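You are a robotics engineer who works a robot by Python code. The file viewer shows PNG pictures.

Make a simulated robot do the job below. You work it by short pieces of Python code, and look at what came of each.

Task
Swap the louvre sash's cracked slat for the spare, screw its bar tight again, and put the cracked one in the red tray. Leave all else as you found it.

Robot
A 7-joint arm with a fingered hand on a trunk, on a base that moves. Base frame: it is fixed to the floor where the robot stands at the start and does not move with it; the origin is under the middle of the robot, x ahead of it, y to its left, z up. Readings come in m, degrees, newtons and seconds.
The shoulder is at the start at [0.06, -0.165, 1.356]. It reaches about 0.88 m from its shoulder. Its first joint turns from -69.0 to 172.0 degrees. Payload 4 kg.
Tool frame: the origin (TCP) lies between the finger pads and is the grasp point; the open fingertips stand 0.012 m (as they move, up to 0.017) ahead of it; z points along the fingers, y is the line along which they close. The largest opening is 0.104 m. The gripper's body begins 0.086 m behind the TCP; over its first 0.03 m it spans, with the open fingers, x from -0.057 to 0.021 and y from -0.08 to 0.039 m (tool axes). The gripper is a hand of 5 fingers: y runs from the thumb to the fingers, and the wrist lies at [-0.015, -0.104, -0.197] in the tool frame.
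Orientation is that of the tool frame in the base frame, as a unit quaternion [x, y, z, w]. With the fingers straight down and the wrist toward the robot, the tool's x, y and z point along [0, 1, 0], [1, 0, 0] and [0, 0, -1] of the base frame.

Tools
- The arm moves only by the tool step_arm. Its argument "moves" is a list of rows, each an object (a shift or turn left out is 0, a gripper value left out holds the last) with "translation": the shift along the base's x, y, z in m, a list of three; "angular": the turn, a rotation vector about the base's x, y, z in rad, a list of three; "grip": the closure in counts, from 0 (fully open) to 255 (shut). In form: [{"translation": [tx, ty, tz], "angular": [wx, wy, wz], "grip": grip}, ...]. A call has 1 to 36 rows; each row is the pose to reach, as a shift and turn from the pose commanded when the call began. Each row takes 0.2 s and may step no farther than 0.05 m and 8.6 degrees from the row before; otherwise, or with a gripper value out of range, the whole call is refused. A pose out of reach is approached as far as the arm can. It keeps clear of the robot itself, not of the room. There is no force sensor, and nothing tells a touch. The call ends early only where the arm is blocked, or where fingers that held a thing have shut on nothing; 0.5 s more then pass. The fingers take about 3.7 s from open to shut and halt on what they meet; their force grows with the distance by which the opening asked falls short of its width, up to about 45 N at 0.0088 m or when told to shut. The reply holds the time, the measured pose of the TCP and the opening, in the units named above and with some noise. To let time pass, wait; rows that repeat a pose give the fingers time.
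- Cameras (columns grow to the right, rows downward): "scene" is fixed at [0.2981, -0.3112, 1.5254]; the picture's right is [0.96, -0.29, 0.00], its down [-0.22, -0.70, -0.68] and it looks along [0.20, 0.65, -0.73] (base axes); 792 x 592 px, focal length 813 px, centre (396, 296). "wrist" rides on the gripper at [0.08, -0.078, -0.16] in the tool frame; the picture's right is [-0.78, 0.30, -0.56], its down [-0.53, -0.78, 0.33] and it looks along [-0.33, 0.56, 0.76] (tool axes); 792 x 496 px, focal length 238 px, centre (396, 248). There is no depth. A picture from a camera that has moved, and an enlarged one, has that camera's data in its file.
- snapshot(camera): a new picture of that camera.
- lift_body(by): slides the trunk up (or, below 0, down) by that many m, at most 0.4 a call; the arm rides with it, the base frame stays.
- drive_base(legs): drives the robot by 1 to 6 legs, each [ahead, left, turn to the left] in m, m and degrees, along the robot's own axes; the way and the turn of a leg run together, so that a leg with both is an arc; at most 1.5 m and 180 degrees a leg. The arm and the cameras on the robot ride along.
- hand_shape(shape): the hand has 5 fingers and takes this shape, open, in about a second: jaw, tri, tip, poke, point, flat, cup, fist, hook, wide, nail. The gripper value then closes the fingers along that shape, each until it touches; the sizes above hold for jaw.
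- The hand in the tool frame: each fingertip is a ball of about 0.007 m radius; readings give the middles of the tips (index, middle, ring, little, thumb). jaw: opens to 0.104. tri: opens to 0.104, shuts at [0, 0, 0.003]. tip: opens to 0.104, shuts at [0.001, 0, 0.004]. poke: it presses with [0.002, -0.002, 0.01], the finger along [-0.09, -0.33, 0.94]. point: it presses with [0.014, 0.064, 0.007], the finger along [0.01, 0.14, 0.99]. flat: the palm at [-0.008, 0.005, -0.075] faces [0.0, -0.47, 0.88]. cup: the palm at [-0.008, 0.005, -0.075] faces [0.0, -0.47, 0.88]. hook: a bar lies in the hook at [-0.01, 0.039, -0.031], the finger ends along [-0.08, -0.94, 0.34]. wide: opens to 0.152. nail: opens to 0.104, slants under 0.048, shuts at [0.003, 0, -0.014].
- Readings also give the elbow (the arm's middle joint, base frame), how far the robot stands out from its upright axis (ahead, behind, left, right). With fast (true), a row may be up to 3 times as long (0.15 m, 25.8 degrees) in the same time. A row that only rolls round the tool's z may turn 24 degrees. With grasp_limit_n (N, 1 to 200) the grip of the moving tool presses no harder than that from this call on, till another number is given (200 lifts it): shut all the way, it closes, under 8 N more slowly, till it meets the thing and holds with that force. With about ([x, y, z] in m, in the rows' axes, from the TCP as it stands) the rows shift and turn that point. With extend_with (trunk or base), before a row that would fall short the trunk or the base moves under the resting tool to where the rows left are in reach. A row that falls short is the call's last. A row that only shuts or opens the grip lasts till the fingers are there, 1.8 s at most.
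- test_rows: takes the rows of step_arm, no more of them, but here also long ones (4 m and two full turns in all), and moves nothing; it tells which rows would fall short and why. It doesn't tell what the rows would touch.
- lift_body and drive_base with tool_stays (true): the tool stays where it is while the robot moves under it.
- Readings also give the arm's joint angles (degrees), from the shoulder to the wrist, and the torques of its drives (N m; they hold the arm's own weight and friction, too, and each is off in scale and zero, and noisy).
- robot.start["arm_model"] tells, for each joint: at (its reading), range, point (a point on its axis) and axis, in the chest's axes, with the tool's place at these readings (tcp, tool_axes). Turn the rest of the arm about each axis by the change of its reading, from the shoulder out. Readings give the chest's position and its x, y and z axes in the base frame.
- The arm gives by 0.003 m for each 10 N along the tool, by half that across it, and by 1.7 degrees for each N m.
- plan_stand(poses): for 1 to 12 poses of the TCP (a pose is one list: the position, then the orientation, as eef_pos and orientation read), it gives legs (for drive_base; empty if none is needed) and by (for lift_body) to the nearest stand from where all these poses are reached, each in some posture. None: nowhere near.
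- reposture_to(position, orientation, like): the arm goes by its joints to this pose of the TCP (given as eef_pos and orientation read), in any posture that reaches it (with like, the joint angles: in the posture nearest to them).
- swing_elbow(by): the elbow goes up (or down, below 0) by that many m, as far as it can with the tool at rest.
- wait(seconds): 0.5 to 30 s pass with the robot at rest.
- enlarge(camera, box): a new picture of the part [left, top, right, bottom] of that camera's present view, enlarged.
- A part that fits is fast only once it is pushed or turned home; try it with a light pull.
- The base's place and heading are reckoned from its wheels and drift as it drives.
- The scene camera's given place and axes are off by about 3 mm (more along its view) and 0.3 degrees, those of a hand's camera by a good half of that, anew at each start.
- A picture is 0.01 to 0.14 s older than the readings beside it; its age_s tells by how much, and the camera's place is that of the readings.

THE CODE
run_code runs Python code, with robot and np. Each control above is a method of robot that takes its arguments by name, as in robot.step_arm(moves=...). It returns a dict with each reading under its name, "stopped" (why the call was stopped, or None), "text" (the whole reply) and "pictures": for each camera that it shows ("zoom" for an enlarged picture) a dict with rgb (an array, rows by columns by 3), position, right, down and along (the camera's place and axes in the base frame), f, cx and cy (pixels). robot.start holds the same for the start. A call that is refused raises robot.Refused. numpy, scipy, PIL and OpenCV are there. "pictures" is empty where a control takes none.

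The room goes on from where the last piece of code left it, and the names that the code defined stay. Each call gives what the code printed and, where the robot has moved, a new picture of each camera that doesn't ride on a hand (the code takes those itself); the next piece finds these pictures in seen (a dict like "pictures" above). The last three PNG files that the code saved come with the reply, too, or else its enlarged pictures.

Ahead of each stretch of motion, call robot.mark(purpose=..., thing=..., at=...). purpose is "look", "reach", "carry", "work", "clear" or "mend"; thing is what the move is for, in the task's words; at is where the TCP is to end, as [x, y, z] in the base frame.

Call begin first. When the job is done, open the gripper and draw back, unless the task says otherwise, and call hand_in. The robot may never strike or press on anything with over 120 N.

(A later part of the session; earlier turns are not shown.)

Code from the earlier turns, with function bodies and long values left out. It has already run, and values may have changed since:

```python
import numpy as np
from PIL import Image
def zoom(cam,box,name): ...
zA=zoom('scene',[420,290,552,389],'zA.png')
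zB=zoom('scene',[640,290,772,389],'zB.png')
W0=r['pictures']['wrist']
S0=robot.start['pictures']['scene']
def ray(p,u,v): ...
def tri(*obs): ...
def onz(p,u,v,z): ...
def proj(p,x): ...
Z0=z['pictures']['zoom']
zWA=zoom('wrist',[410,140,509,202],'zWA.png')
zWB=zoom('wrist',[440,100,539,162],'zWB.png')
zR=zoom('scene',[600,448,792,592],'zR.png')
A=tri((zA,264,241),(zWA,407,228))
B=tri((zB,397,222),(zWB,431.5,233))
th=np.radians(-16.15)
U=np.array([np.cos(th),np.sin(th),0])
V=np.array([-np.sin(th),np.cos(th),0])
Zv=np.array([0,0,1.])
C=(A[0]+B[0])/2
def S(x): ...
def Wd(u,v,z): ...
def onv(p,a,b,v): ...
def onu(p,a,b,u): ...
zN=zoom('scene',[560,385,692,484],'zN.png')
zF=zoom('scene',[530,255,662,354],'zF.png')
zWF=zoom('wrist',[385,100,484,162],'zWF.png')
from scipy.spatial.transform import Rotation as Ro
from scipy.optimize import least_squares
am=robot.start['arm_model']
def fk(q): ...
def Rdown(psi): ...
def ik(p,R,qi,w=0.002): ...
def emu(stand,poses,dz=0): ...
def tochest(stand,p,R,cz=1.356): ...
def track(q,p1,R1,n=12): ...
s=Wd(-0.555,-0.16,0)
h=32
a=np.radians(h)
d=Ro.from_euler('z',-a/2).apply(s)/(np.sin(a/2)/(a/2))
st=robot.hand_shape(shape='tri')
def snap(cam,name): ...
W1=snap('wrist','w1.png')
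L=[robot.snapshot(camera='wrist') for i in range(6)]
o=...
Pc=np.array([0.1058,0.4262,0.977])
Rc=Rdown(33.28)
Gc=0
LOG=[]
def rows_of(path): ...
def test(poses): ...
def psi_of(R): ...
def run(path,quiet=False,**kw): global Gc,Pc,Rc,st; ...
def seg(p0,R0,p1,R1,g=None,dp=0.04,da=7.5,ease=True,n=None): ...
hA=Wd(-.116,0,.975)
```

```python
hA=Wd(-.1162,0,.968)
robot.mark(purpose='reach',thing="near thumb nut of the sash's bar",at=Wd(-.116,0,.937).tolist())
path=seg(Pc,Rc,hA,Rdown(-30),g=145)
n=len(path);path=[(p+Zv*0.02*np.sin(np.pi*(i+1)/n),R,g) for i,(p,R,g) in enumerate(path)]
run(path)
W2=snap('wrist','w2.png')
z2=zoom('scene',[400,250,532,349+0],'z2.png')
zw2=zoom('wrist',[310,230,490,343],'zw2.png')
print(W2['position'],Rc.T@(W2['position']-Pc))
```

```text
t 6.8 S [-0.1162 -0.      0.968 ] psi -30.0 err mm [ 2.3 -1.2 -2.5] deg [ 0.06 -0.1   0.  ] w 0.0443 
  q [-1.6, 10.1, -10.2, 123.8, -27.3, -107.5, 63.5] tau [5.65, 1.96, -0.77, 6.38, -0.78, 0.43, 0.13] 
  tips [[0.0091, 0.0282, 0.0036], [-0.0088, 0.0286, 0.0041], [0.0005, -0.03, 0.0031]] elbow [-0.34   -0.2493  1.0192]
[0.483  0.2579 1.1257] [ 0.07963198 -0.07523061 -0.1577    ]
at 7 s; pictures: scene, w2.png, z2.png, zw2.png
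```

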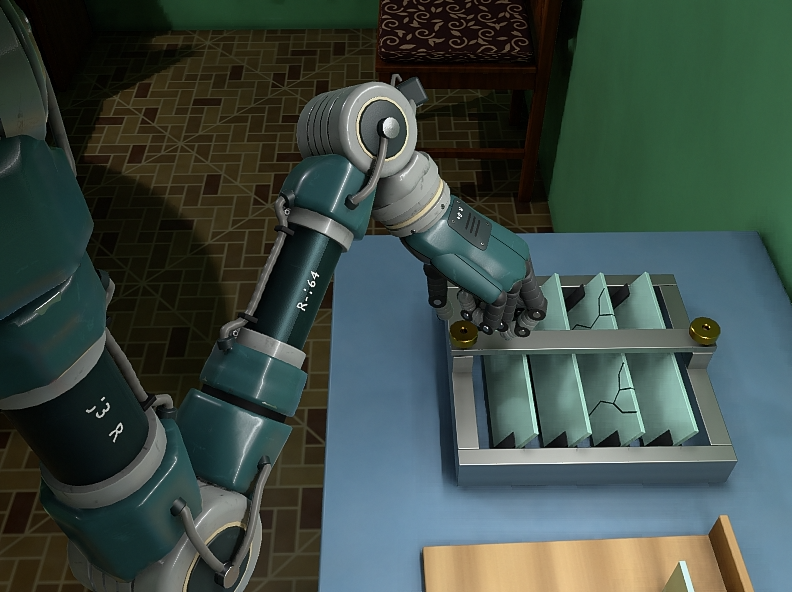

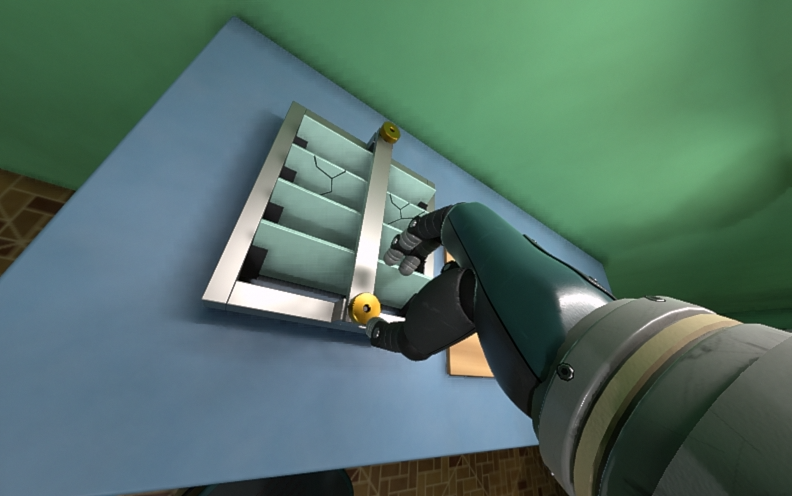

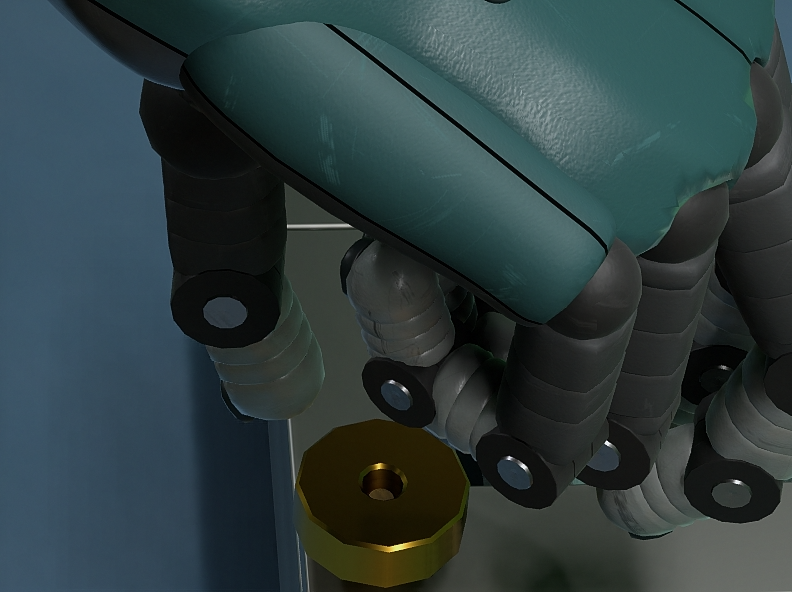

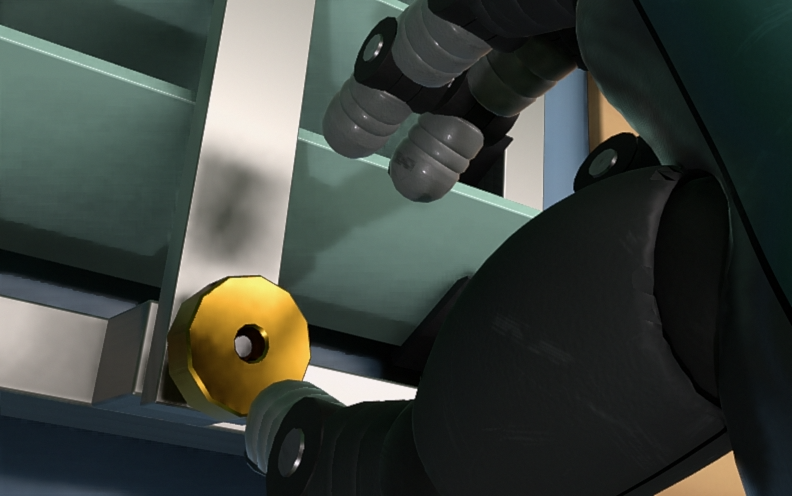

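```python
print(st['text'])
CAMP=np.array([0.08,-0.078,-0.16])
Rt0=np.array([[1,0,-0.0006],[0,1,0],[0.0006,0,1.]]).T@np.array(am['tool_axes']).T
CAMR=Rt0.T@np.c_[W0['right'],W0['down'],W0['along']];CAMR=Ro.from_matrix(CAMR).as_matrix();print(CAMR)
def toolpose(w):
    R=Ro.from_matrix(np.c_[w['right'],w['down'],w['along']]@CAMR.T).as_matrix();return w['position']-R@CAMP,R
for w in [W0,W1,W2]:
    p,R=toolpose(w);print(p.round(4),psi_of(R),R[:,2].round(4))
p,R=toolpose(W2)
for k in (0,1,4):
    x=p+R@st['fingertips'][k];print(k,proj(zw2,x),proj(z2,x))
print('nutA',proj(zw2,A[0]),tri((zw2,252,343),(zA,264,241)))
zw2b=zoom('wrist',[270,85,460,204],'zw2b.png')
zw2c=zoom('wrist',[190,200,380,319],'zw2c.png')
print(proj(zw2b,B[0]))
```

```text
t: 6.8
eef_pos: [0.5106, 0.1501, 0.9655]
orientation: [0.866, 0.5, 0.001, 0.0]
gripper_width: 0.0443
shape: tri
fingertips: [[0.0091, 0.0282, 0.0036], [-0.0088, 0.0286, 0.0041], [-0.0248, -0.0063, -0.0551], [-0.0364, -0.0083, -0.0621], [0.0005, -0.03, 0.0031]]
joint angles: [-1.6, 10.1, -10.2, 123.8, -27.3, -107.5, 63.5]
joint torques: [5.65, 1.96, -0.77, 6.38, -0.78, 0.43, 0.13]
elbow: [0.224, -0.0259, 1.0192]
joints allow a turn about the tool's z of: [40.0, -290.0]
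trunk travel left (down, up): [-0.851, 0.059]
robot x, y, heading: [0.0397, 0.1185, 33.0]
stands out: [0.451, 0.24, 0.24, 0.299]
chest position: [0.0436, 0.1189, 1.3564]
chest axes: [[0.8359, 0.5488, -0.0012], [-0.5488, 0.8359, 0.002], [0.0021, -0.001, 1.0]]
[[-0.77519848 -0.53634881 -0.33376229]
 [ 0.29719098 -0.77585708  0.55652791]
 [-0.55744492  0.33222845  0.76084126]]
[0.2223 0.2191 0.9769] 0.011457434021779457 [-0.      0.0001 -1.    ]
[0.1052 0.4261 0.9773] 33.12069954076575 [-0.0024 -0.0009 -1.    ]
[0.5105 0.1498 0.9656] -30.028044057084866 [ 0.0001  0.0012 -1.    ]
0 [354.72930493 129.40412937] [597.95770344 360.41367743]
1 [422.59502503 174.14198769] [584.08807134 447.83404752]
4 [289.65997182 430.64043919] [220.27774869 336.31437716]
nutA [272.09696747 313.04131681] (array([0.5061, 0.1538, 0.9323]), [0.0034, 0.0034])
[529.97061694 191.08658945]
at 7 s; pictures: zw2b.png, zw2c.png
```

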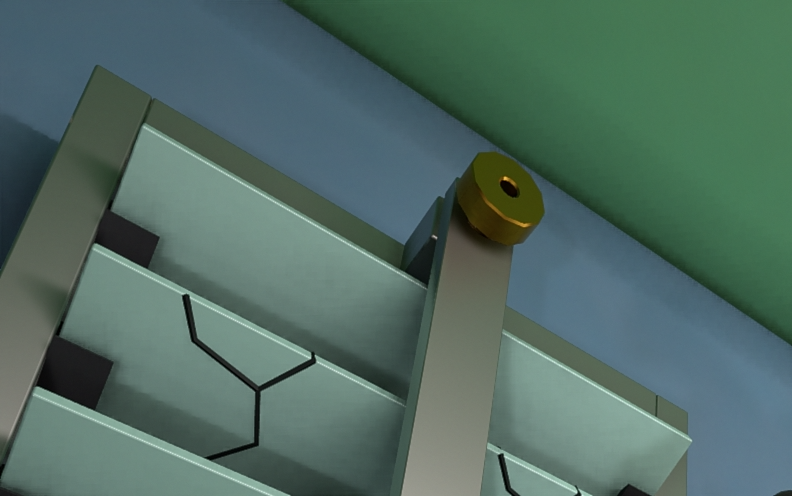

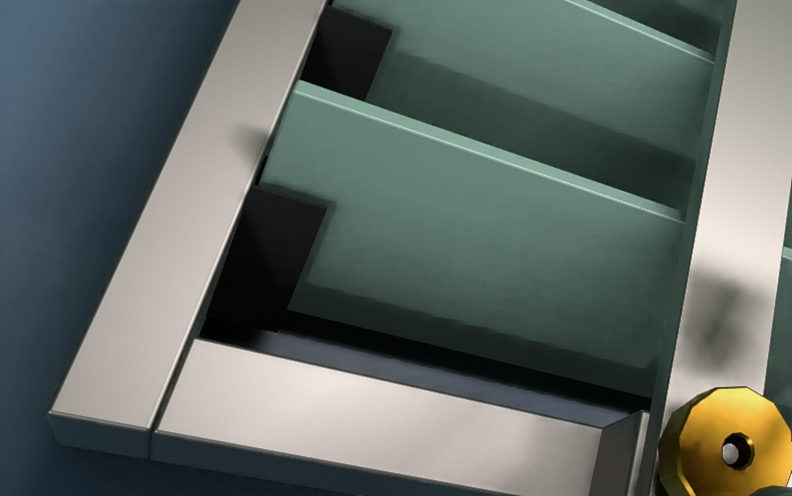

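```python
def cam_only(p):return {k:v for k,v in p.items() if k!='rgb'}
# sash model parameters
PN=['cx','cy','th','zf','hu','hv','nu','zn','su','sp','zs','sl','sv','zb','bu','bv']
PI=dict(cx=C[0],cy=C[1],th=th,zf=.8865,hu=.126,hv=.1175,nu=.1162,zn=.935,su=.0378,sp=.048,zs=.9095,sl=.1004,sv=0,zb=.9196,bu=.1277,bv=.012)
def mp(n,P):
    if n=='A':l=(-P['nu'],0,P['zn'])
    elif n=='B':l=(P['nu'],0,P['zn'])
    elif n[0]=='f':l=(n[1]*P['hu'],n[2]*P['hv'],P['zf'])
    elif n[0]=='b':l=(n[1]*P['bu'],n[2]*P['bv'],P['zb'])
    elif n[0]=='s':l=(P['su']+(n[1]-3)*P['sp'],P['sv']+n[2]*P['sl'],P['zs'])
    elif n[0]=='x':return np.array(n[1])
    c_,s_=np.cos(P['th']),np.sin(P['th']);return np.array([P['cx']+c_*l[0]-s_*l[1],P['cy']+s_*l[0]+c_*l[1],l[2]])
p2,R2=toolpose(W2);tips2=[p2+R2@t for t in st['fingertips']]
OBS=[('s',zA,264.5,241,'A'),('s',zB,397,222,'B'),('s',Z0,58,63.5,('f',-1,1)),('s',Z0,591,57,('f',1,1)),('s',zR,569,51,('f',1,-1)),('s',Z0,92,500,('f',-1,-1)),
('s',zF,420,103,('s',3,1)),('s',zF,690,100,('s',4,1)),('s',zF,151,107,('s',2,1)),('s',zN,489,278,('s',3,-1)),('s',zN,169,282,('s',2,-1)),('s',zA,189,361,('b',-1,-1)),('s',zB,463,339,('b',1,-1)),
('w0',zWA,407,228,'A'),('w0',zWB,431.5,233,'B'),('w0',zWF,86,269,('f',-1,1)),('w0',zWF,504,18,('f',1,1)),('w0',zWA,766,310,('f',1,-1)),('w0',zWF,554,38,('s',4,1)),('w0',zWF,490,78,('s',3,1)),('w0',zWF,419,124,('s',2,1)),('w0',zWF,338,176,('s',1,1)),('w0',zWA,774,277,('s',4,-1)),('w0',zWA,739,347,('s',3,-1)),('w0',zWA,699,424,('s',2,-1)),('w0',zWA,369,335,('b',-1,-1)),('w0',zWA,301,249,('b',-1,1)),
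('w',zw2,252,343,'A'),('w',zw2b,510,187,'B'),('w',zw2b,97,65,('f',1,1)),('w',zw2c,47,411,('f',-1,1)),('w',zw2b,688,413,('f',1,-1)),('w',zw2b,144,126,('s',4,1)),('w',zw2b,691,441,('s',4,-1)),('w',zw2b,94,247,('s',3,1)),('w',zw2b,34,394,('s',2,1)),('w',zw2c,295,92,('s',1,1)),('w',zw2,156,402,('b',-1,1)),
('w',zw2,356,125,('x',tips2[0])),('w',zw2,420,171,('x',tips2[1]))]
def corr_scene(p,e):
    R=Ro.from_rotvec(e[3:]).as_matrix();q=dict(p);q['position']=p['position']+e[:3]
    for k in('right','down','along'):q[k]=R@p[k]
    return q
def corr_wrist(p,e):
    M=np.c_[p['right'],p['down'],p['along']];q=dict(p);q['position']=p['position']+M@e[:3];M=M@Ro.from_rotvec(e[3:]).as_matrix()
    q['right'],q['down'],q['along']=M.T;return q
def odo(p,e):
    R=Ro.from_euler('z',e[2]).as_matrix();q=dict(p);q['position']=R@p['position']+[e[0],e[1],0]
    for k in('right','down','along'):q[k]=R@p[k]
    return q
def camfix(kind,p,x):
    if kind=='s':return odo(corr_scene(p,x[0:6]),x[12:15])
    if kind=='w0':return odo(corr_wrist(p,x[6:12]),x[12:15])
    return corr_wrist(p,x[6:12])
def res(x):
    P=dict(zip(PN,x[15:]));r=[]
    for kind,p,a,b,n in OBS:r+=list((proj(camfix(kind,p,x),mp(n,P))-[a-.0,b-.0])/1.5)
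    return np.r_[r,x[:3]/.003,x[3:6]/.005,x[6:9]/.0017,x[9:12]/.003,x[12:15]/.02]
sol=least_squares(res,np.r_[np.zeros(15),[PI[k] for k in PN]],x_scale=1e-3);X=sol.x;PM=dict(zip(PN,X[15:]))
print((X[:15]*1000).round(1));print({k:round(float(v),4) for k,v in PM.items()},np.degrees(PM['th']))
print((sol.fun[:2*len(OBS)]*1.5).reshape(-1,2).round(1).tolist())
cov=np.linalg.inv(sol.jac.T@sol.jac);print((np.sqrt(np.diag(cov))*1000).round(1))
print(mp('A',PM),mp('B',PM),[proj(camfix('s',z2,X),t).round() for t in tips2])
```

```text
[-1.6  1.3  2.3 -1.1  2.5  5.9 -0.3  0.9  0.3  0.8  2.2  1.3  1.5 -0.6 12.9]
{'cx': 0.6132, 'cy': 0.1275, 'th': -0.2647, 'zf': 0.8902, 'hu': 0.1251, 'hv': 0.1172, 'nu': 0.1156, 'zn': 0.9381, 'su': 0.0374, 'sp': 0.0479, 'zs': 0.913, 'sl': 0.0994, 'sv': -0.0002, 'zb': 0.9227, 'bu': 0.1274, 'bv': 0.0116} -15.166322929225878
[[-0.9, 0.5], [-0.3, 0.1], [-0.3, -0.1], [-1.1, -0.4], [-0.0, 1.1], [0.1, 0.6], [0.5, 0.7], [0.4, 0.2], [-0.7, 0.1], [0.4, -0.9], [0.0, -0.3], [0.5, -0.7], [0.4, -0.4], [1.1, -0.0], [-0.4, -0.4], [0.3, -0.3], [0.3, 0.3], [0.4, 0.1], [-0.8, -0.6], [0.2, 0.0], [0.2, -0.1], [0.4, 0.0], [-0.2, 0.1], [-0.3, -0.1], [0.3, 1.0], [-0.2, -0.3], [-0.9, 0.1], [0.0, -0.4], [-0.2, 0.3], [0.5, -0.8], [0.7, 0.4], [-0.8, -0.1], [-0.3, -0.0], [1.4, 0.6], [-0.4, 1.2], [-0.2, -0.0], [-0.1, -0.5], [-0.8, -0.3], [-2.0, 0.6], [2.0, -0.5]]
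[1.7 2.6 2.3 1.9 1.5 2.5 0.3 0.4 1.5 1.6 1.1 1.9 1.5 1.2 1.3 0.8 1.1 2.6 1.6 0.6 0.5 0.5 1.5 0.2 0.2 1.6 0.4 0.1 1.5 0.6 0.2]
[0.50166348 0.15775706 0.93805357] [0.72480585 0.09727144 0.93805357] [array([653., 396.]), array([638., 484.]), array([419., 254.]), array([393., 276.]), array([274., 367.])]
at 7 s; pictures: none, as the robot has not moved
```

```python
import cv2
def overlay(p,kind,name,balls=(),pts=(),lines=(),gamma=0.7):
    im=np.ascontiguousarray(np.clip((p['rgb']/255.)**gamma*255,0,255).astype('uint8'));q=camfix(kind,p,X)
    I=lambda x:tuple(int(round(t*16)) for t in proj(q,x)-0.5)
    for b in balls:
        rr=0.007/((b-q['position'])@q['along'])*q['f'];cv2.circle(im,I(b),int(rr*16),(255,0,0),1,cv2.LINE_AA,4)
    for b in pts:cv2.circle(im,I(b),32,(255,0,255),-1,cv2.LINE_AA,4)
    for l in lines:
        for a,b in zip(l[:-1],l[1:]):cv2.line(im,I(a),I(b),(255,0,0),1,cv2.LINE_AA,4)
    Image.fromarray(im).save(name)
overlay(z2,'s','o1.png',balls=[tips2[k] for k in(0,1,3,4)]);overlay(zw2,'w','o2.png',balls=[tips2[k] for k in(0,1,4)])
```

```text
at 7 s; pictures: o1.png, o2.png
```

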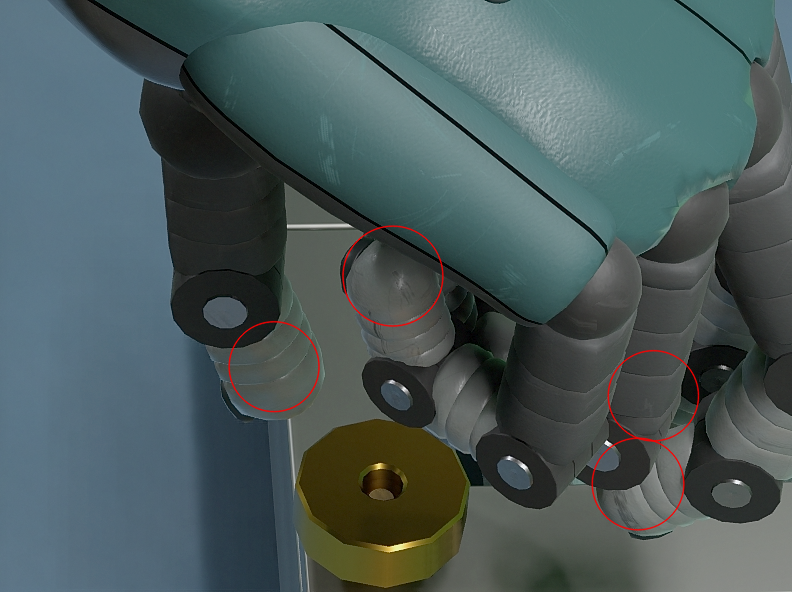

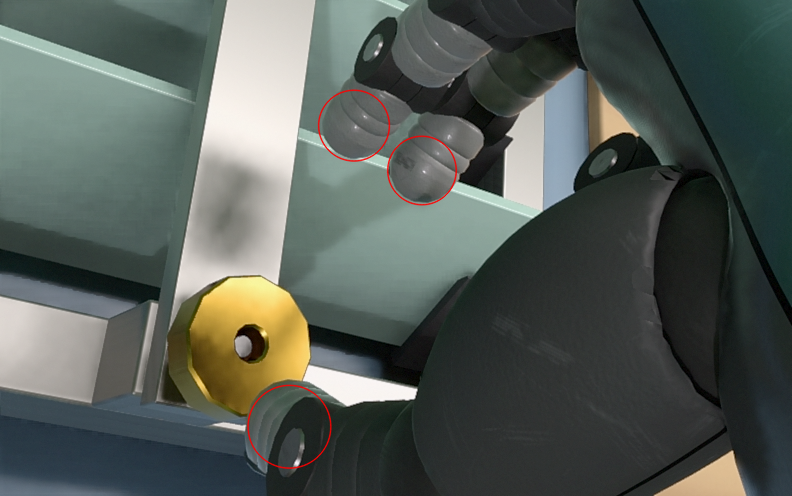

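```python
OBS+=[('s',z2,278,375,('x',tips2[4])),('s',z2,642,492,('x',tips2[1])),('s',z2,396,284,('x',tips2[3]))]
def refit():
    global X,PM,C,U,V,th
    sol=least_squares(res,X,x_scale=1e-3);X=sol.x;PM=dict(zip(PN,X[15:]))
    print((X[:15]*1000).round(1));print({k:round(float(v),4) for k,v in PM.items()},np.degrees(PM['th']))
    print((sol.fun[:2*len(OBS)]*1.5).reshape(-1,2).round(1).tolist()[-20:])
    print((np.sqrt(np.diag(np.linalg.inv(sol.jac.T@sol.jac)))*1000).round(1))
    th=PM['th'];C=np.array([PM['cx'],PM['cy'],0]);U=np.array([np.cos(th),np.sin(th),0]);V=np.array([-np.sin(th),np.cos(th),0])
refit()
cs=lambda p:camfix('s',p,X)
cw=lambda p:camfix('w',p,X)
print(mp('A',PM),mp('B',PM))
print('stud top',S(tri((cs(zA),263,262),(cw(zw2),239,346))[0]))
print('table',S(tri((cs(S0),757,231),(cw(W2),235,16))[0]))
print('nut r',[S(onz(cs(zA),a,b,PM['zn']-.001)) for a,b in [(177,244),(350,244),(258,180),(270,312)]],S(onv(cs(zA),267,348,-0.0135)))
print('bar',[S(onz(cw(zw2),a,b,PM['zb'])) for a,b in [(156,402),(227,0),(315,0),(280,280)]])
```

```text
[-2.   2.1  2.3 -0.4  2.8  6.4 -0.3  0.9 -0.8  0.9  2.2  1.1  2.3 -0.4 12.8]
{'cx': 0.6127, 'cy': 0.1284, 'th': -0.2645, 'zf': 0.8914, 'hu': 0.1249, 'hv': 0.117, 'nu': 0.1154, 'zn': 0.9392, 'su': 0.0373, 'sp': 0.0478, 'zs': 0.9142, 'sl': 0.0992, 'sv': -0.0002, 'zb': 0.9239, 'bu': 0.1271, 'bv': 0.0116} -15.152658550252283
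[[-0.3, -0.1], [0.4, 1.0], [-0.2, -0.3], [-0.9, 0.2], [0.0, -0.3], [-0.2, 0.3], [0.4, -0.8], [0.7, 0.5], [-0.8, -0.0], [-0.3, -0.0], [1.5, 0.7], [-0.5, 1.2], [-0.2, 0.0], [-0.2, -0.5], [-0.8, -0.2], [-1.8, 0.5], [1.8, -0.8], [-0.6, -0.5], [-0.2, 0.1], [0.4, 0.3]]
[1.4 1.9 1.7 1.7 1.3 2.3 0.3 0.4 0.7 1.5 1.  1.8 0.9 1.  1.3 0.4 0.3 2.4 0.5 0.4 0.4 0.4 0.3 0.2 0.2 0.4 0.3 0.1 0.4 0.4 0.2]
[0.50129275 0.15854601 0.93919413] [0.72406781 0.09821698 0.93919413]
stud top [-0.1152  0.0002  0.9339]
table [0.2646 0.227  0.8518]
nut r [array([-0.1291,  0.0006,  0.9382]), array([-0.1016,  0.0001,  0.9382]), array([-0.1153,  0.0139,  0.9382]), array([-0.1153, -0.0137,  0.9382])] [-0.1153 -0.0135  0.9291]
bar [array([-0.1272,  0.0115,  0.9239]), array([-0.0345,  0.0116,  0.9239]), array([-0.0249, -0.0115,  0.9239]), array([-0.097 , -0.0121,  0.9239])]
at 7 s; pictures: none, as the robot has not moved
```

```python
NA=mp('A',PM);NB=mp('B',PM)
def actual():
    return toolpose(robot.snapshot(camera='wrist')['pictures']['wrist'])
def err():
    p,R=actual();return p-Pc
def rep(ref):
    p,R=actual();print('  actual-ref mm',((p-ref)*1000).round(1),'act-cmd',((p-Pc)*1000).round(1),'rot',np.degrees(Ro.from_matrix(R@Rc.T).as_rotvec()).round(2))
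E=err();gA=NA+Zv*(-0.0055+0.0036)
robot.mark(purpose='reach',thing="near thumb nut of the sash's bar",at=gA.tolist())
t=gA-E
run([(np.r_[Pc[:2]*.3+t[:2]*.7,t[2]+.022],Rc,None),(t+Zv*.012,Rc,None),(t+Zv*.004,Rc,None),(t,Rc,160)])
rep(gA)
zw3=zoom('wrist',[330,240,462,323],'zw3.png');z3=zoom('scene',[400,280,532,379],'z3.png')
print(S(onz(cw(zw3),*proj(cw(zw3),NA),NA[2])),proj(cw(zw3),NA))
```

```text
t 8.7 S [-0.1179  0.0009  0.9397] psi -30.0 err mm [-0.8  0.9 -0.3] deg [0. 0. 0.] w 0.0356 
  q [-3.7, 9.3, -12.7, 121.0, -28.7, -104.3, 67.4] tau [5.22, 0.78, -0.8, 6.51, -0.78, 0.28, 0.05] 
  tips [[0.0091, 0.0256, 0.0042], [-0.0087, 0.0258, 0.0041], [-0.0004, -0.0272, 0.0032]] elbow [-0.3513 -0.2582  1.0195]
  actual-ref mm [-3.9  2.8  1.4] act-cmd [-1.7  1.3 -1.1] rot [ 0.17  0.06 -0.16]
[-0.1154 -0.      0.9392] [381.52046949 275.44079168]
at 9 s; pictures: scene, zw3.png, z3.png
```

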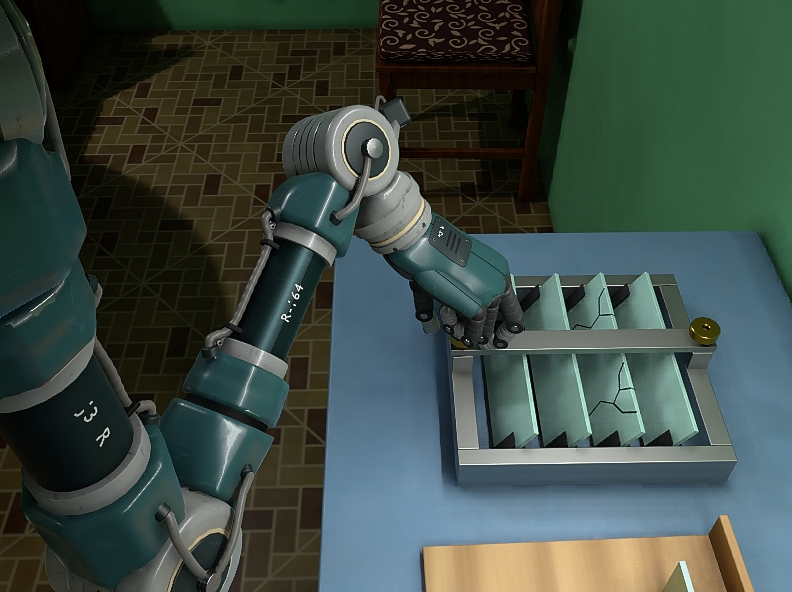

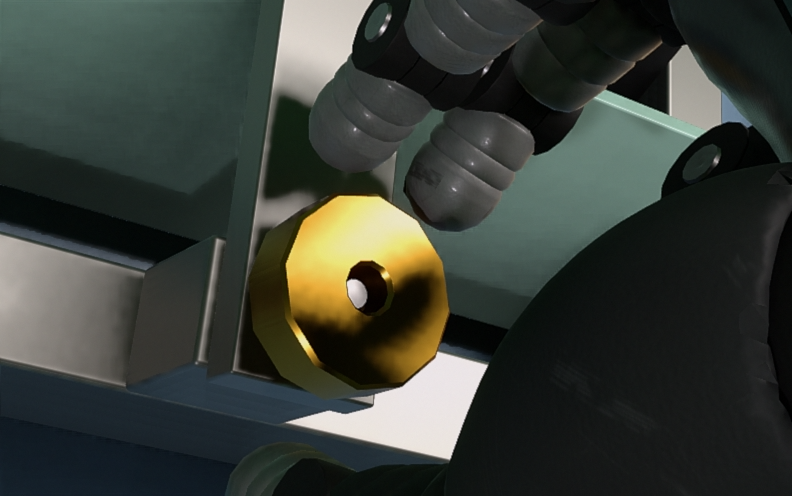

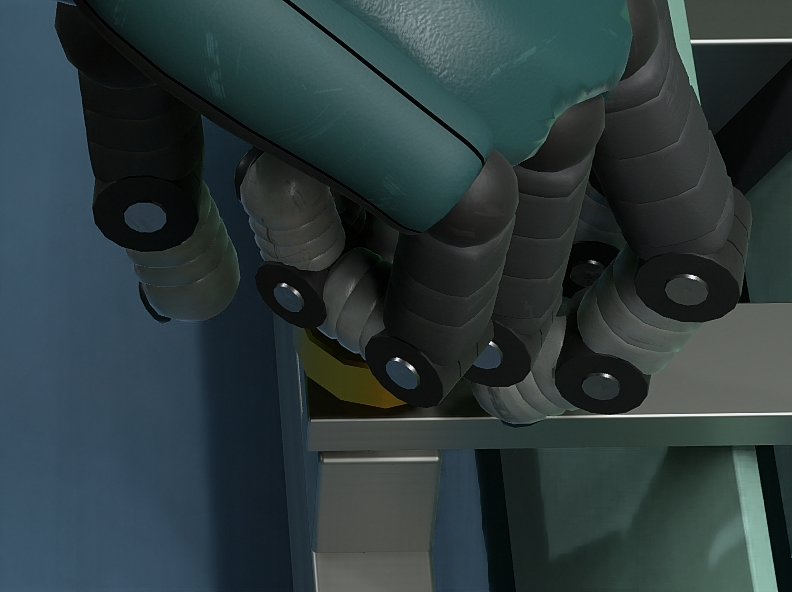

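```python
rep(gA)
print(st['chest position'],st['chest axes'],zw3['age_s'],zw3['position'],zw2['age_s'],zw2['position'],zw2b['position'],zw2c['position'],W2['position'])
zw3=zoom('wrist',[330,240,462,323],'zw3.png');z3=zoom('scene',[400,280,532,379],'z3.png')
print(zw3['position'],proj(cw(zw3),NA))
```

```text
actual-ref mm [-3.9  2.8  1.4] act-cmd [-1.7  1.3 -1.1] rot [ 0.17  0.06 -0.16]
[0.0433, 0.119, 1.3566] [[0.8359, 0.5488, -0.0011], [-0.5488, 0.8359, 0.0018], [0.0019, -0.0009, 1.0]] 0.033 [0.4703 0.2692 1.099 ] 0.055 [0.483  0.2579 1.1257] [0.483  0.2579 1.1257] [0.483  0.2579 1.1257] [0.483  0.2579 1.1257]
[0.4703 0.2692 1.099 ] [381.52046949 275.44079168]
at 9 s; pictures: zw3.png, z3.png
```

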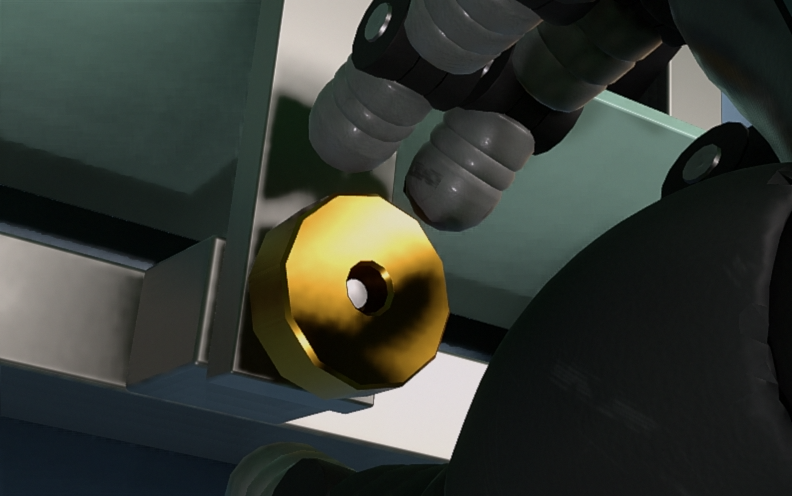

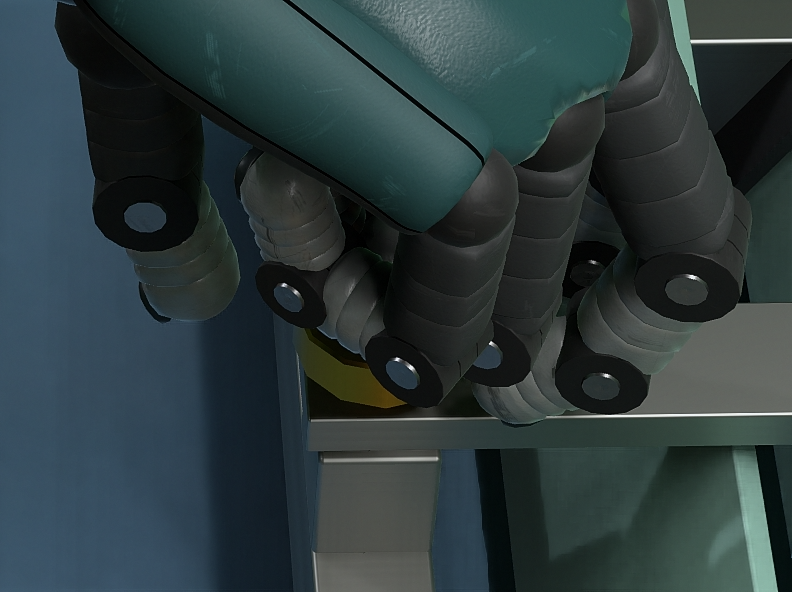

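```python
def wcam(p,R,pic):
    q=cam_only(pic);M=R@CAMR;q['position']=p+R@CAMP;q['right'],q['down'],q['along']=M.T;return cw(q)
def locate(wobs,sobs=(),R=None,tips=None,rs=0.002,show=True):
    R=Rc if R is None else R;tips=st['fingertips'] if tips is None else tips
    def f(x):
        RR=Ro.from_rotvec(x[3:]).as_matrix()@R;p=Pc+x[:3];r=[]
        for pic,a,b,pt in wobs:r+=list((proj(wcam(p,RR,pic),pt)-[a,b])/1.2)
        for pic,a,b,k in sobs:r+=list((proj(cs(pic),p+RR@tips[k])-[a,b])/3)
        return np.r_[r,x[:3]/.004,x[3:]/rs]
    s=least_squares(f,np.zeros(6),x_scale=1e-3)
    if show:print('loc act-cmd mm',(s.x[:3]*1000).round(1),'rot',np.degrees(s.x[3:]).round(2),'sd',(np.sqrt(np.diag(np.linalg.inv(s.jac.T@s.jac)))[:3]*1000).round(1),'res',s.fun[:-6].round(1))
    return Pc+s.x[:3],Ro.from_rotvec(s.x[3:]).as_matrix()@R
p3,R3=locate([(zw3,370,288,NA),(zw3,233,373,mp(('b',-1,1),PM)),(zw3,374,406,mp(('b',-1,-1),PM))],[(z3,193,277,4),(z3,517,378,1)])
print(R3.T@(NA-p3))
```

```text
loc act-cmd mm [-0.4  0.4  0.5] rot [ 0.02 -0.02 -0.01] sd [0.1 0.2 0.3] res [ 1.2 -0.2 -0.4 -0.3 -0.9  0.5  0.9 -0.5 -1.1  0.4]
[-0.00041685  0.0031795   0.00103128]
at 9 s; pictures: none, as the robot has not moved
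```

```python
t=Pc+Rc@np.array([-0.0006,0.003,0.0029])
run([(t,Rc,170),(t,Rc,255)],grasp_limit_n=30)
def wz(name='zw.png'):return zoom('wrist',[330,240,462,323],name)
zw4=wz();z4=zoom('scene',[400,280,532,379],'z3.png')
print(proj(wcam(Pc,Rc,zw4),NA))
```

```text
t 10.4 S [-0.1152 -0.0004  0.9368] psi -30.0 err mm [-0.5 -0.1 -0.7] deg [0. 0. 0.] w 0.0156 
  q [-4.0, 9.6, -12.2, 120.6, -28.3, -103.6, 67.5] tau [6.21, 0.9, -0.43, 6.48, -0.78, 0.32, 0.06] 
  tips [[0.0103, 0.0155, 0.005], [-0.0078, 0.0163, 0.0031], [-0.0003, -0.0183, 0.0028]] elbow [-0.3495 -0.2614  1.0193]
[372.72262416 302.73052277]
at 10 s; pictures: scene, zw.png, z3.png
```

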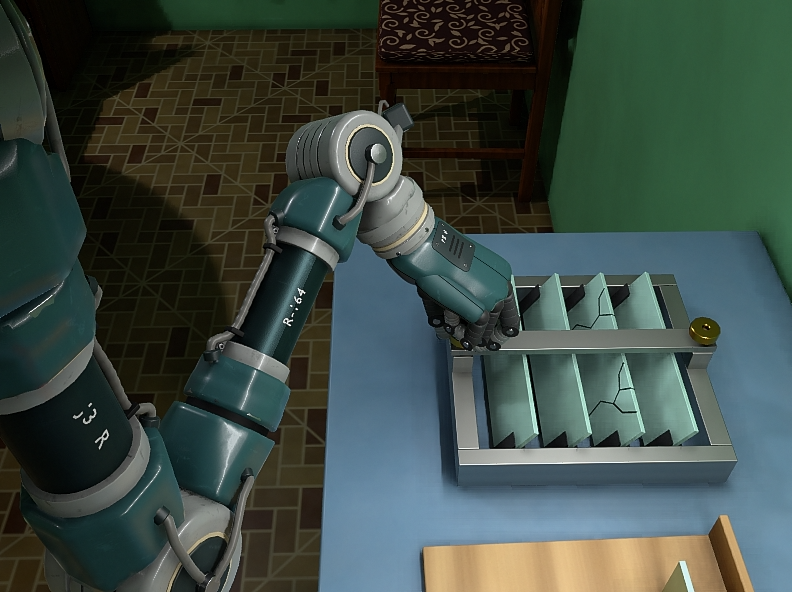

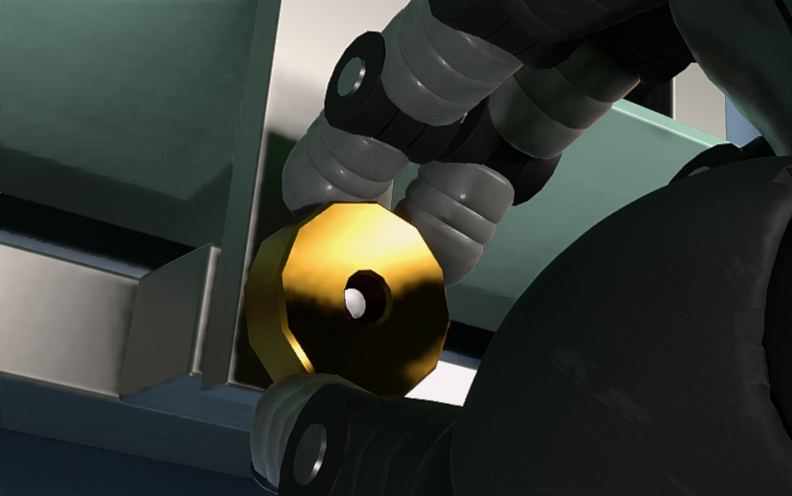

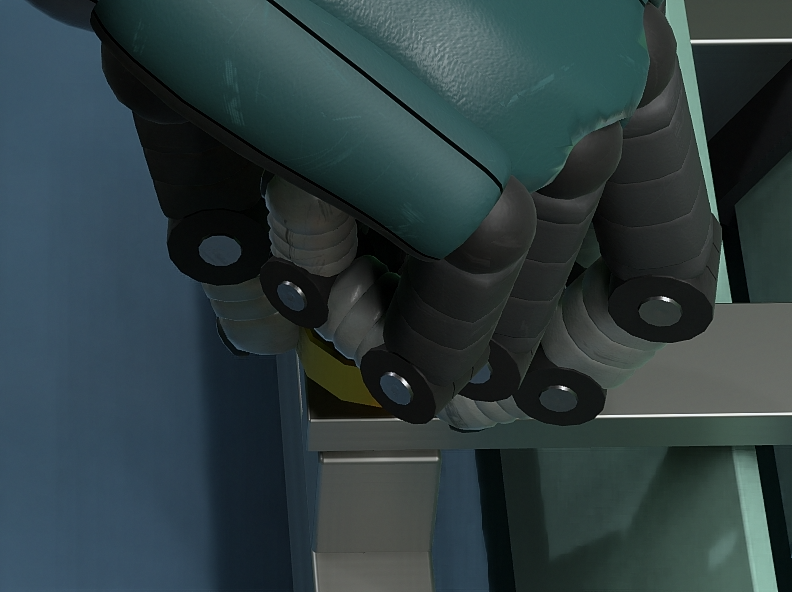

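```python
def roll(a0,a1,g=None,step=14,dz=0,p0=None):
    p0=Pc if p0 is None else p0
    n=max(2,int(np.ceil(abs(a1-a0)/step))+2)
    w=np.ones(n);w[0]=.5;w[-1]=.2;w[-2]=.55
    if n>6:w[-3]=.85
    s=np.cumsum(w)/w.sum()
    return [(p0+Zv*dz*t,Rdown(a0+(a1-a0)*t),g) for t in s]
robot.mark(purpose='work',thing="unscrew the near thumb nut",at=Pc.tolist())
run(roll(-30,15,step=10))
zw4=wz();z4=zoom('scene',[640,290,772,389],'z3.png')
print(proj(wcam(Pc,Rc,zw4),NA));rep(Pc)
```

```text
t 12.2 S [-0.1152 -0.0004  0.9368] psi 15.0 err mm [-0.6 -0.6 -0.3] deg [ 0.05  0.25 -0.05] w 0.0146 
  q [-12.3, 29.2, -9.9, 127.3, 1.7, -79.3, 42.5] tau [4.14, 5.12, 1.64, 6.92, -0.4, 0.83, 0.06] 
  tips [[0.0103, 0.0155, 0.005], [-0.0094, 0.0162, 0.0041], [0.0005, -0.0173, 0.0028]] elbow [-0.2952 -0.3622  1.062 ]
[372.722793   299.85983332]
  actual-ref mm [-0.2 -1.5  1.6] act-cmd [-0.2 -1.5  1.6] rot [ 0.01  0.18 -0.06]
at 12 s; pictures: scene, zw.png, z3.png
```

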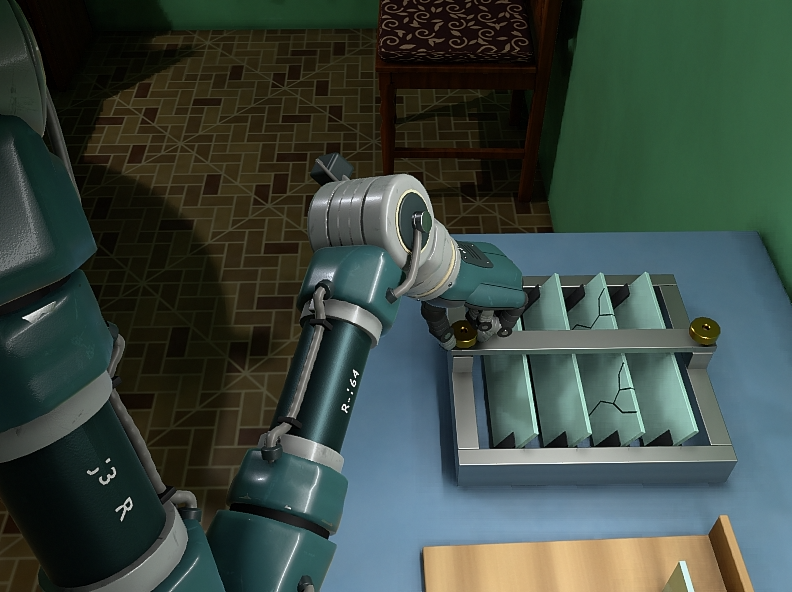

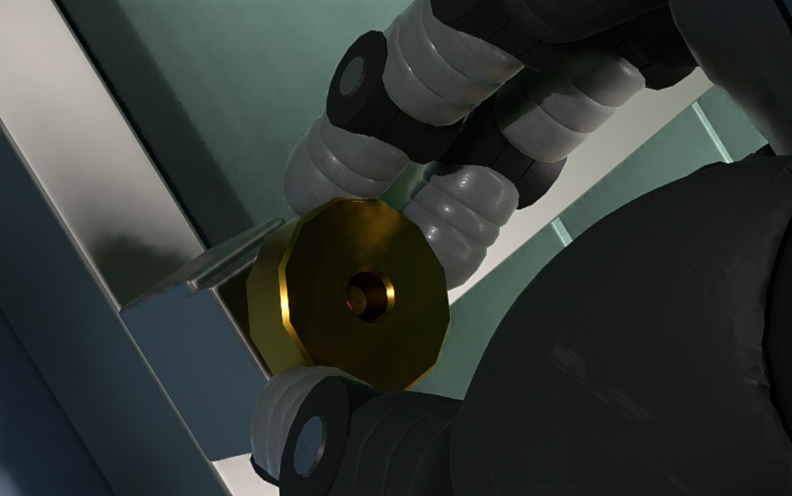

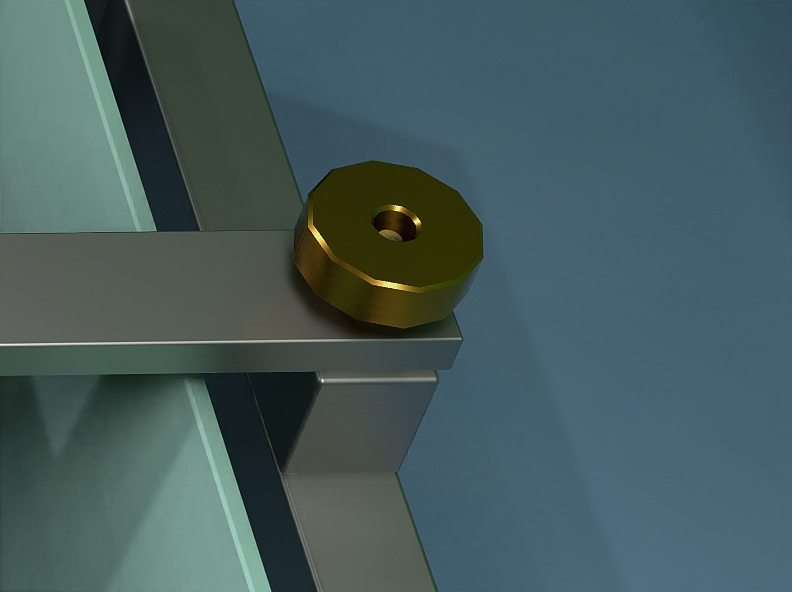

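```python
zA15=zoom('scene',[420,290,552,389],'zA15.png')
print(test([(Pc,Rdown(a)) for a in (60,120,180)]))
run(roll(15,180,step=15,dz=0.0005),grasp_limit_n=20)
zw5=wz();W5=snap('wrist','w5.png')
print(proj(wcam(Pc,Rc,zw5),NA));rep(Pc)
```

```text
every row is in reach
t 15.1 S [-0.1152 -0.0004  0.9373] psi 180.0 err mm [ 1.  -0.8 -0. ] deg [0.32 0.16 0.16] w 0.0156 
  q [35.2, 47.0, -47.1, 88.6, 89.3, -103.4, -115.0] tau [11.67, 6.72, 3.3, 4.27, 1.36, -1.19, 0.18] 
  tips [[0.0102, 0.0142, 0.0043], [-0.0104, 0.0169, 0.0032], [-0.0017, -0.0177, 0.0029]] elbow [-0.1082 -0.2663  1.167 ]
[376.7530938  303.43274737]
  actual-ref mm [ 0.7  0.  -0.3] act-cmd [ 0.7  0.  -0.3] rot [ 0.18  0.17 -0.04]
at 15 s; pictures: scene, zA15.png, zw.png, w5.png
```

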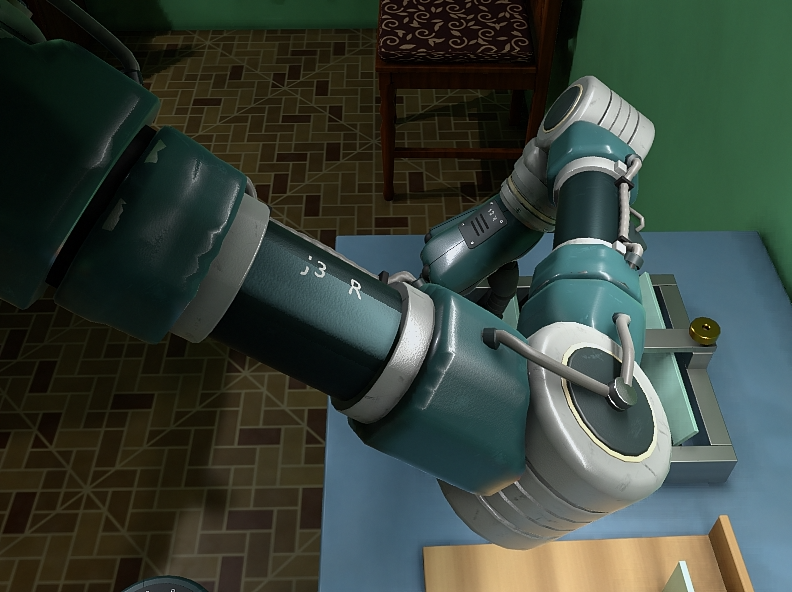

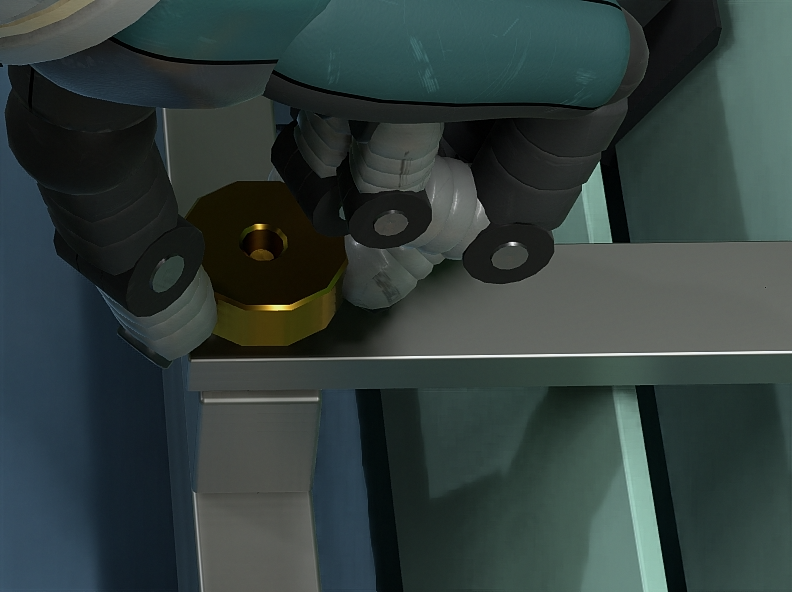

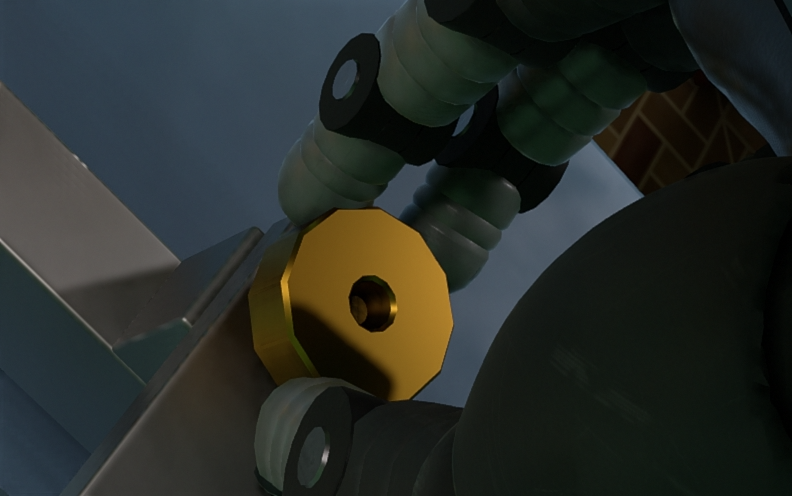

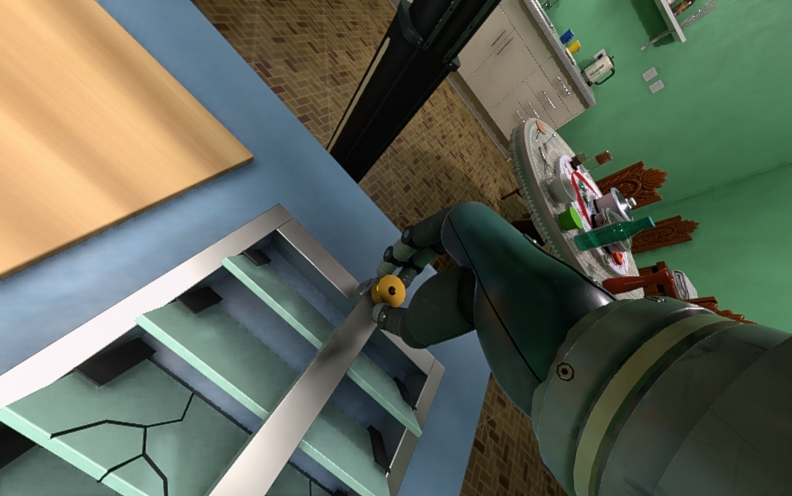

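```python
zw5a=zoom('wrist',[0,310,230,454],'a.png');zw5b=zoom('wrist',[120,230,290,336],'b.png');zw5c=zoom('wrist',[300,350,500,475],'c.png')
P5,R5=Pc.copy(),Rc.copy()
def bright(p,name,g=0.55):Image.fromarray(np.clip((p['rgb']/255.)**g*255,0,255).astype('uint8')).save(name)
bright(zw5a,'a.png');bright(zw5b,'b.png');bright(zw5c,'c.png')
```

```text
at 15 s; pictures: a.png, b.png, c.png
```

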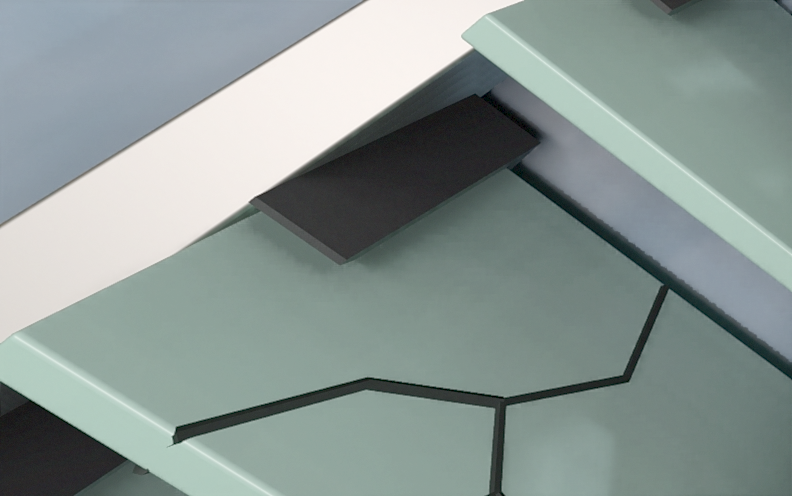

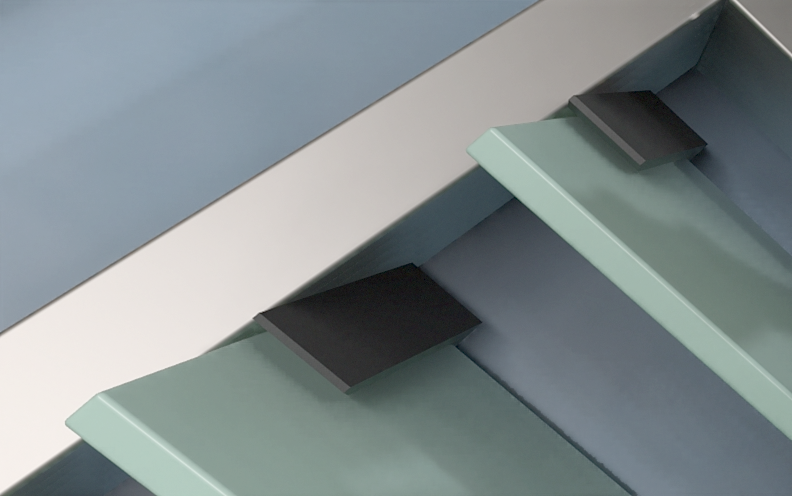

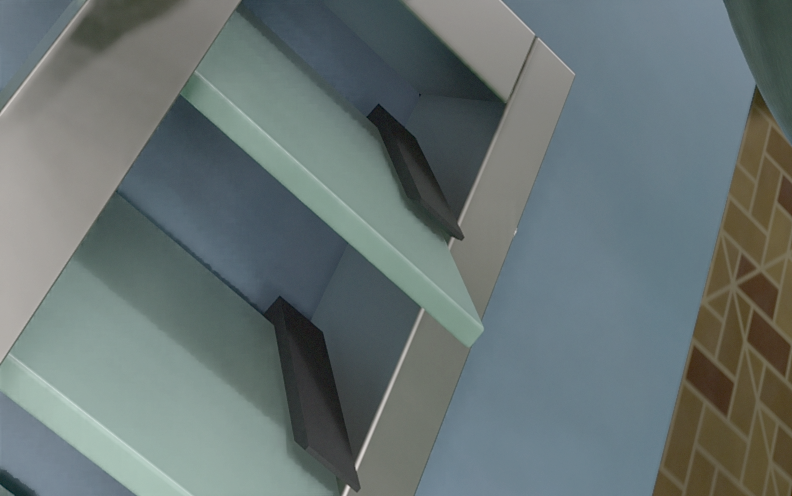

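```python
run([(Pc,Rc,160)]+roll(180,-30,step=18))
zw6=wz();z6=zoom('scene',[400,280,532,379],'z3.png');bright(z6,'z3.png')
print(proj(wcam(Pc,Rc,zw6),NA));rep(Pc)
```

```text
t 19.7 S [-0.1152 -0.0004  0.9373] psi -30.0 err mm [ 0.2 -1.6  1.3] deg [-0.06  0.1  -0.1 ] w 0.0371 
  q [-2.2, 15.3, -16.4, 120.7, -23.7, -106.9, 73.3] tau [6.39, 1.98, -0.22, 5.95, -0.78, 0.2, 0.04] 
  tips [[0.0083, 0.0267, 0.0036], [-0.0085, 0.0257, 0.0037], [0.0001, -0.0274, 0.0027]] elbow [-0.3183 -0.2738  1.0252]
[370.683767   303.46836344]
  actual-ref mm [-1.2 -0.9  1.5] act-cmd [-1.2 -0.9  1.5] rot [ 0.01  0.14 -0.32]
at 20 s; pictures: scene, zw.png, z3.png
```

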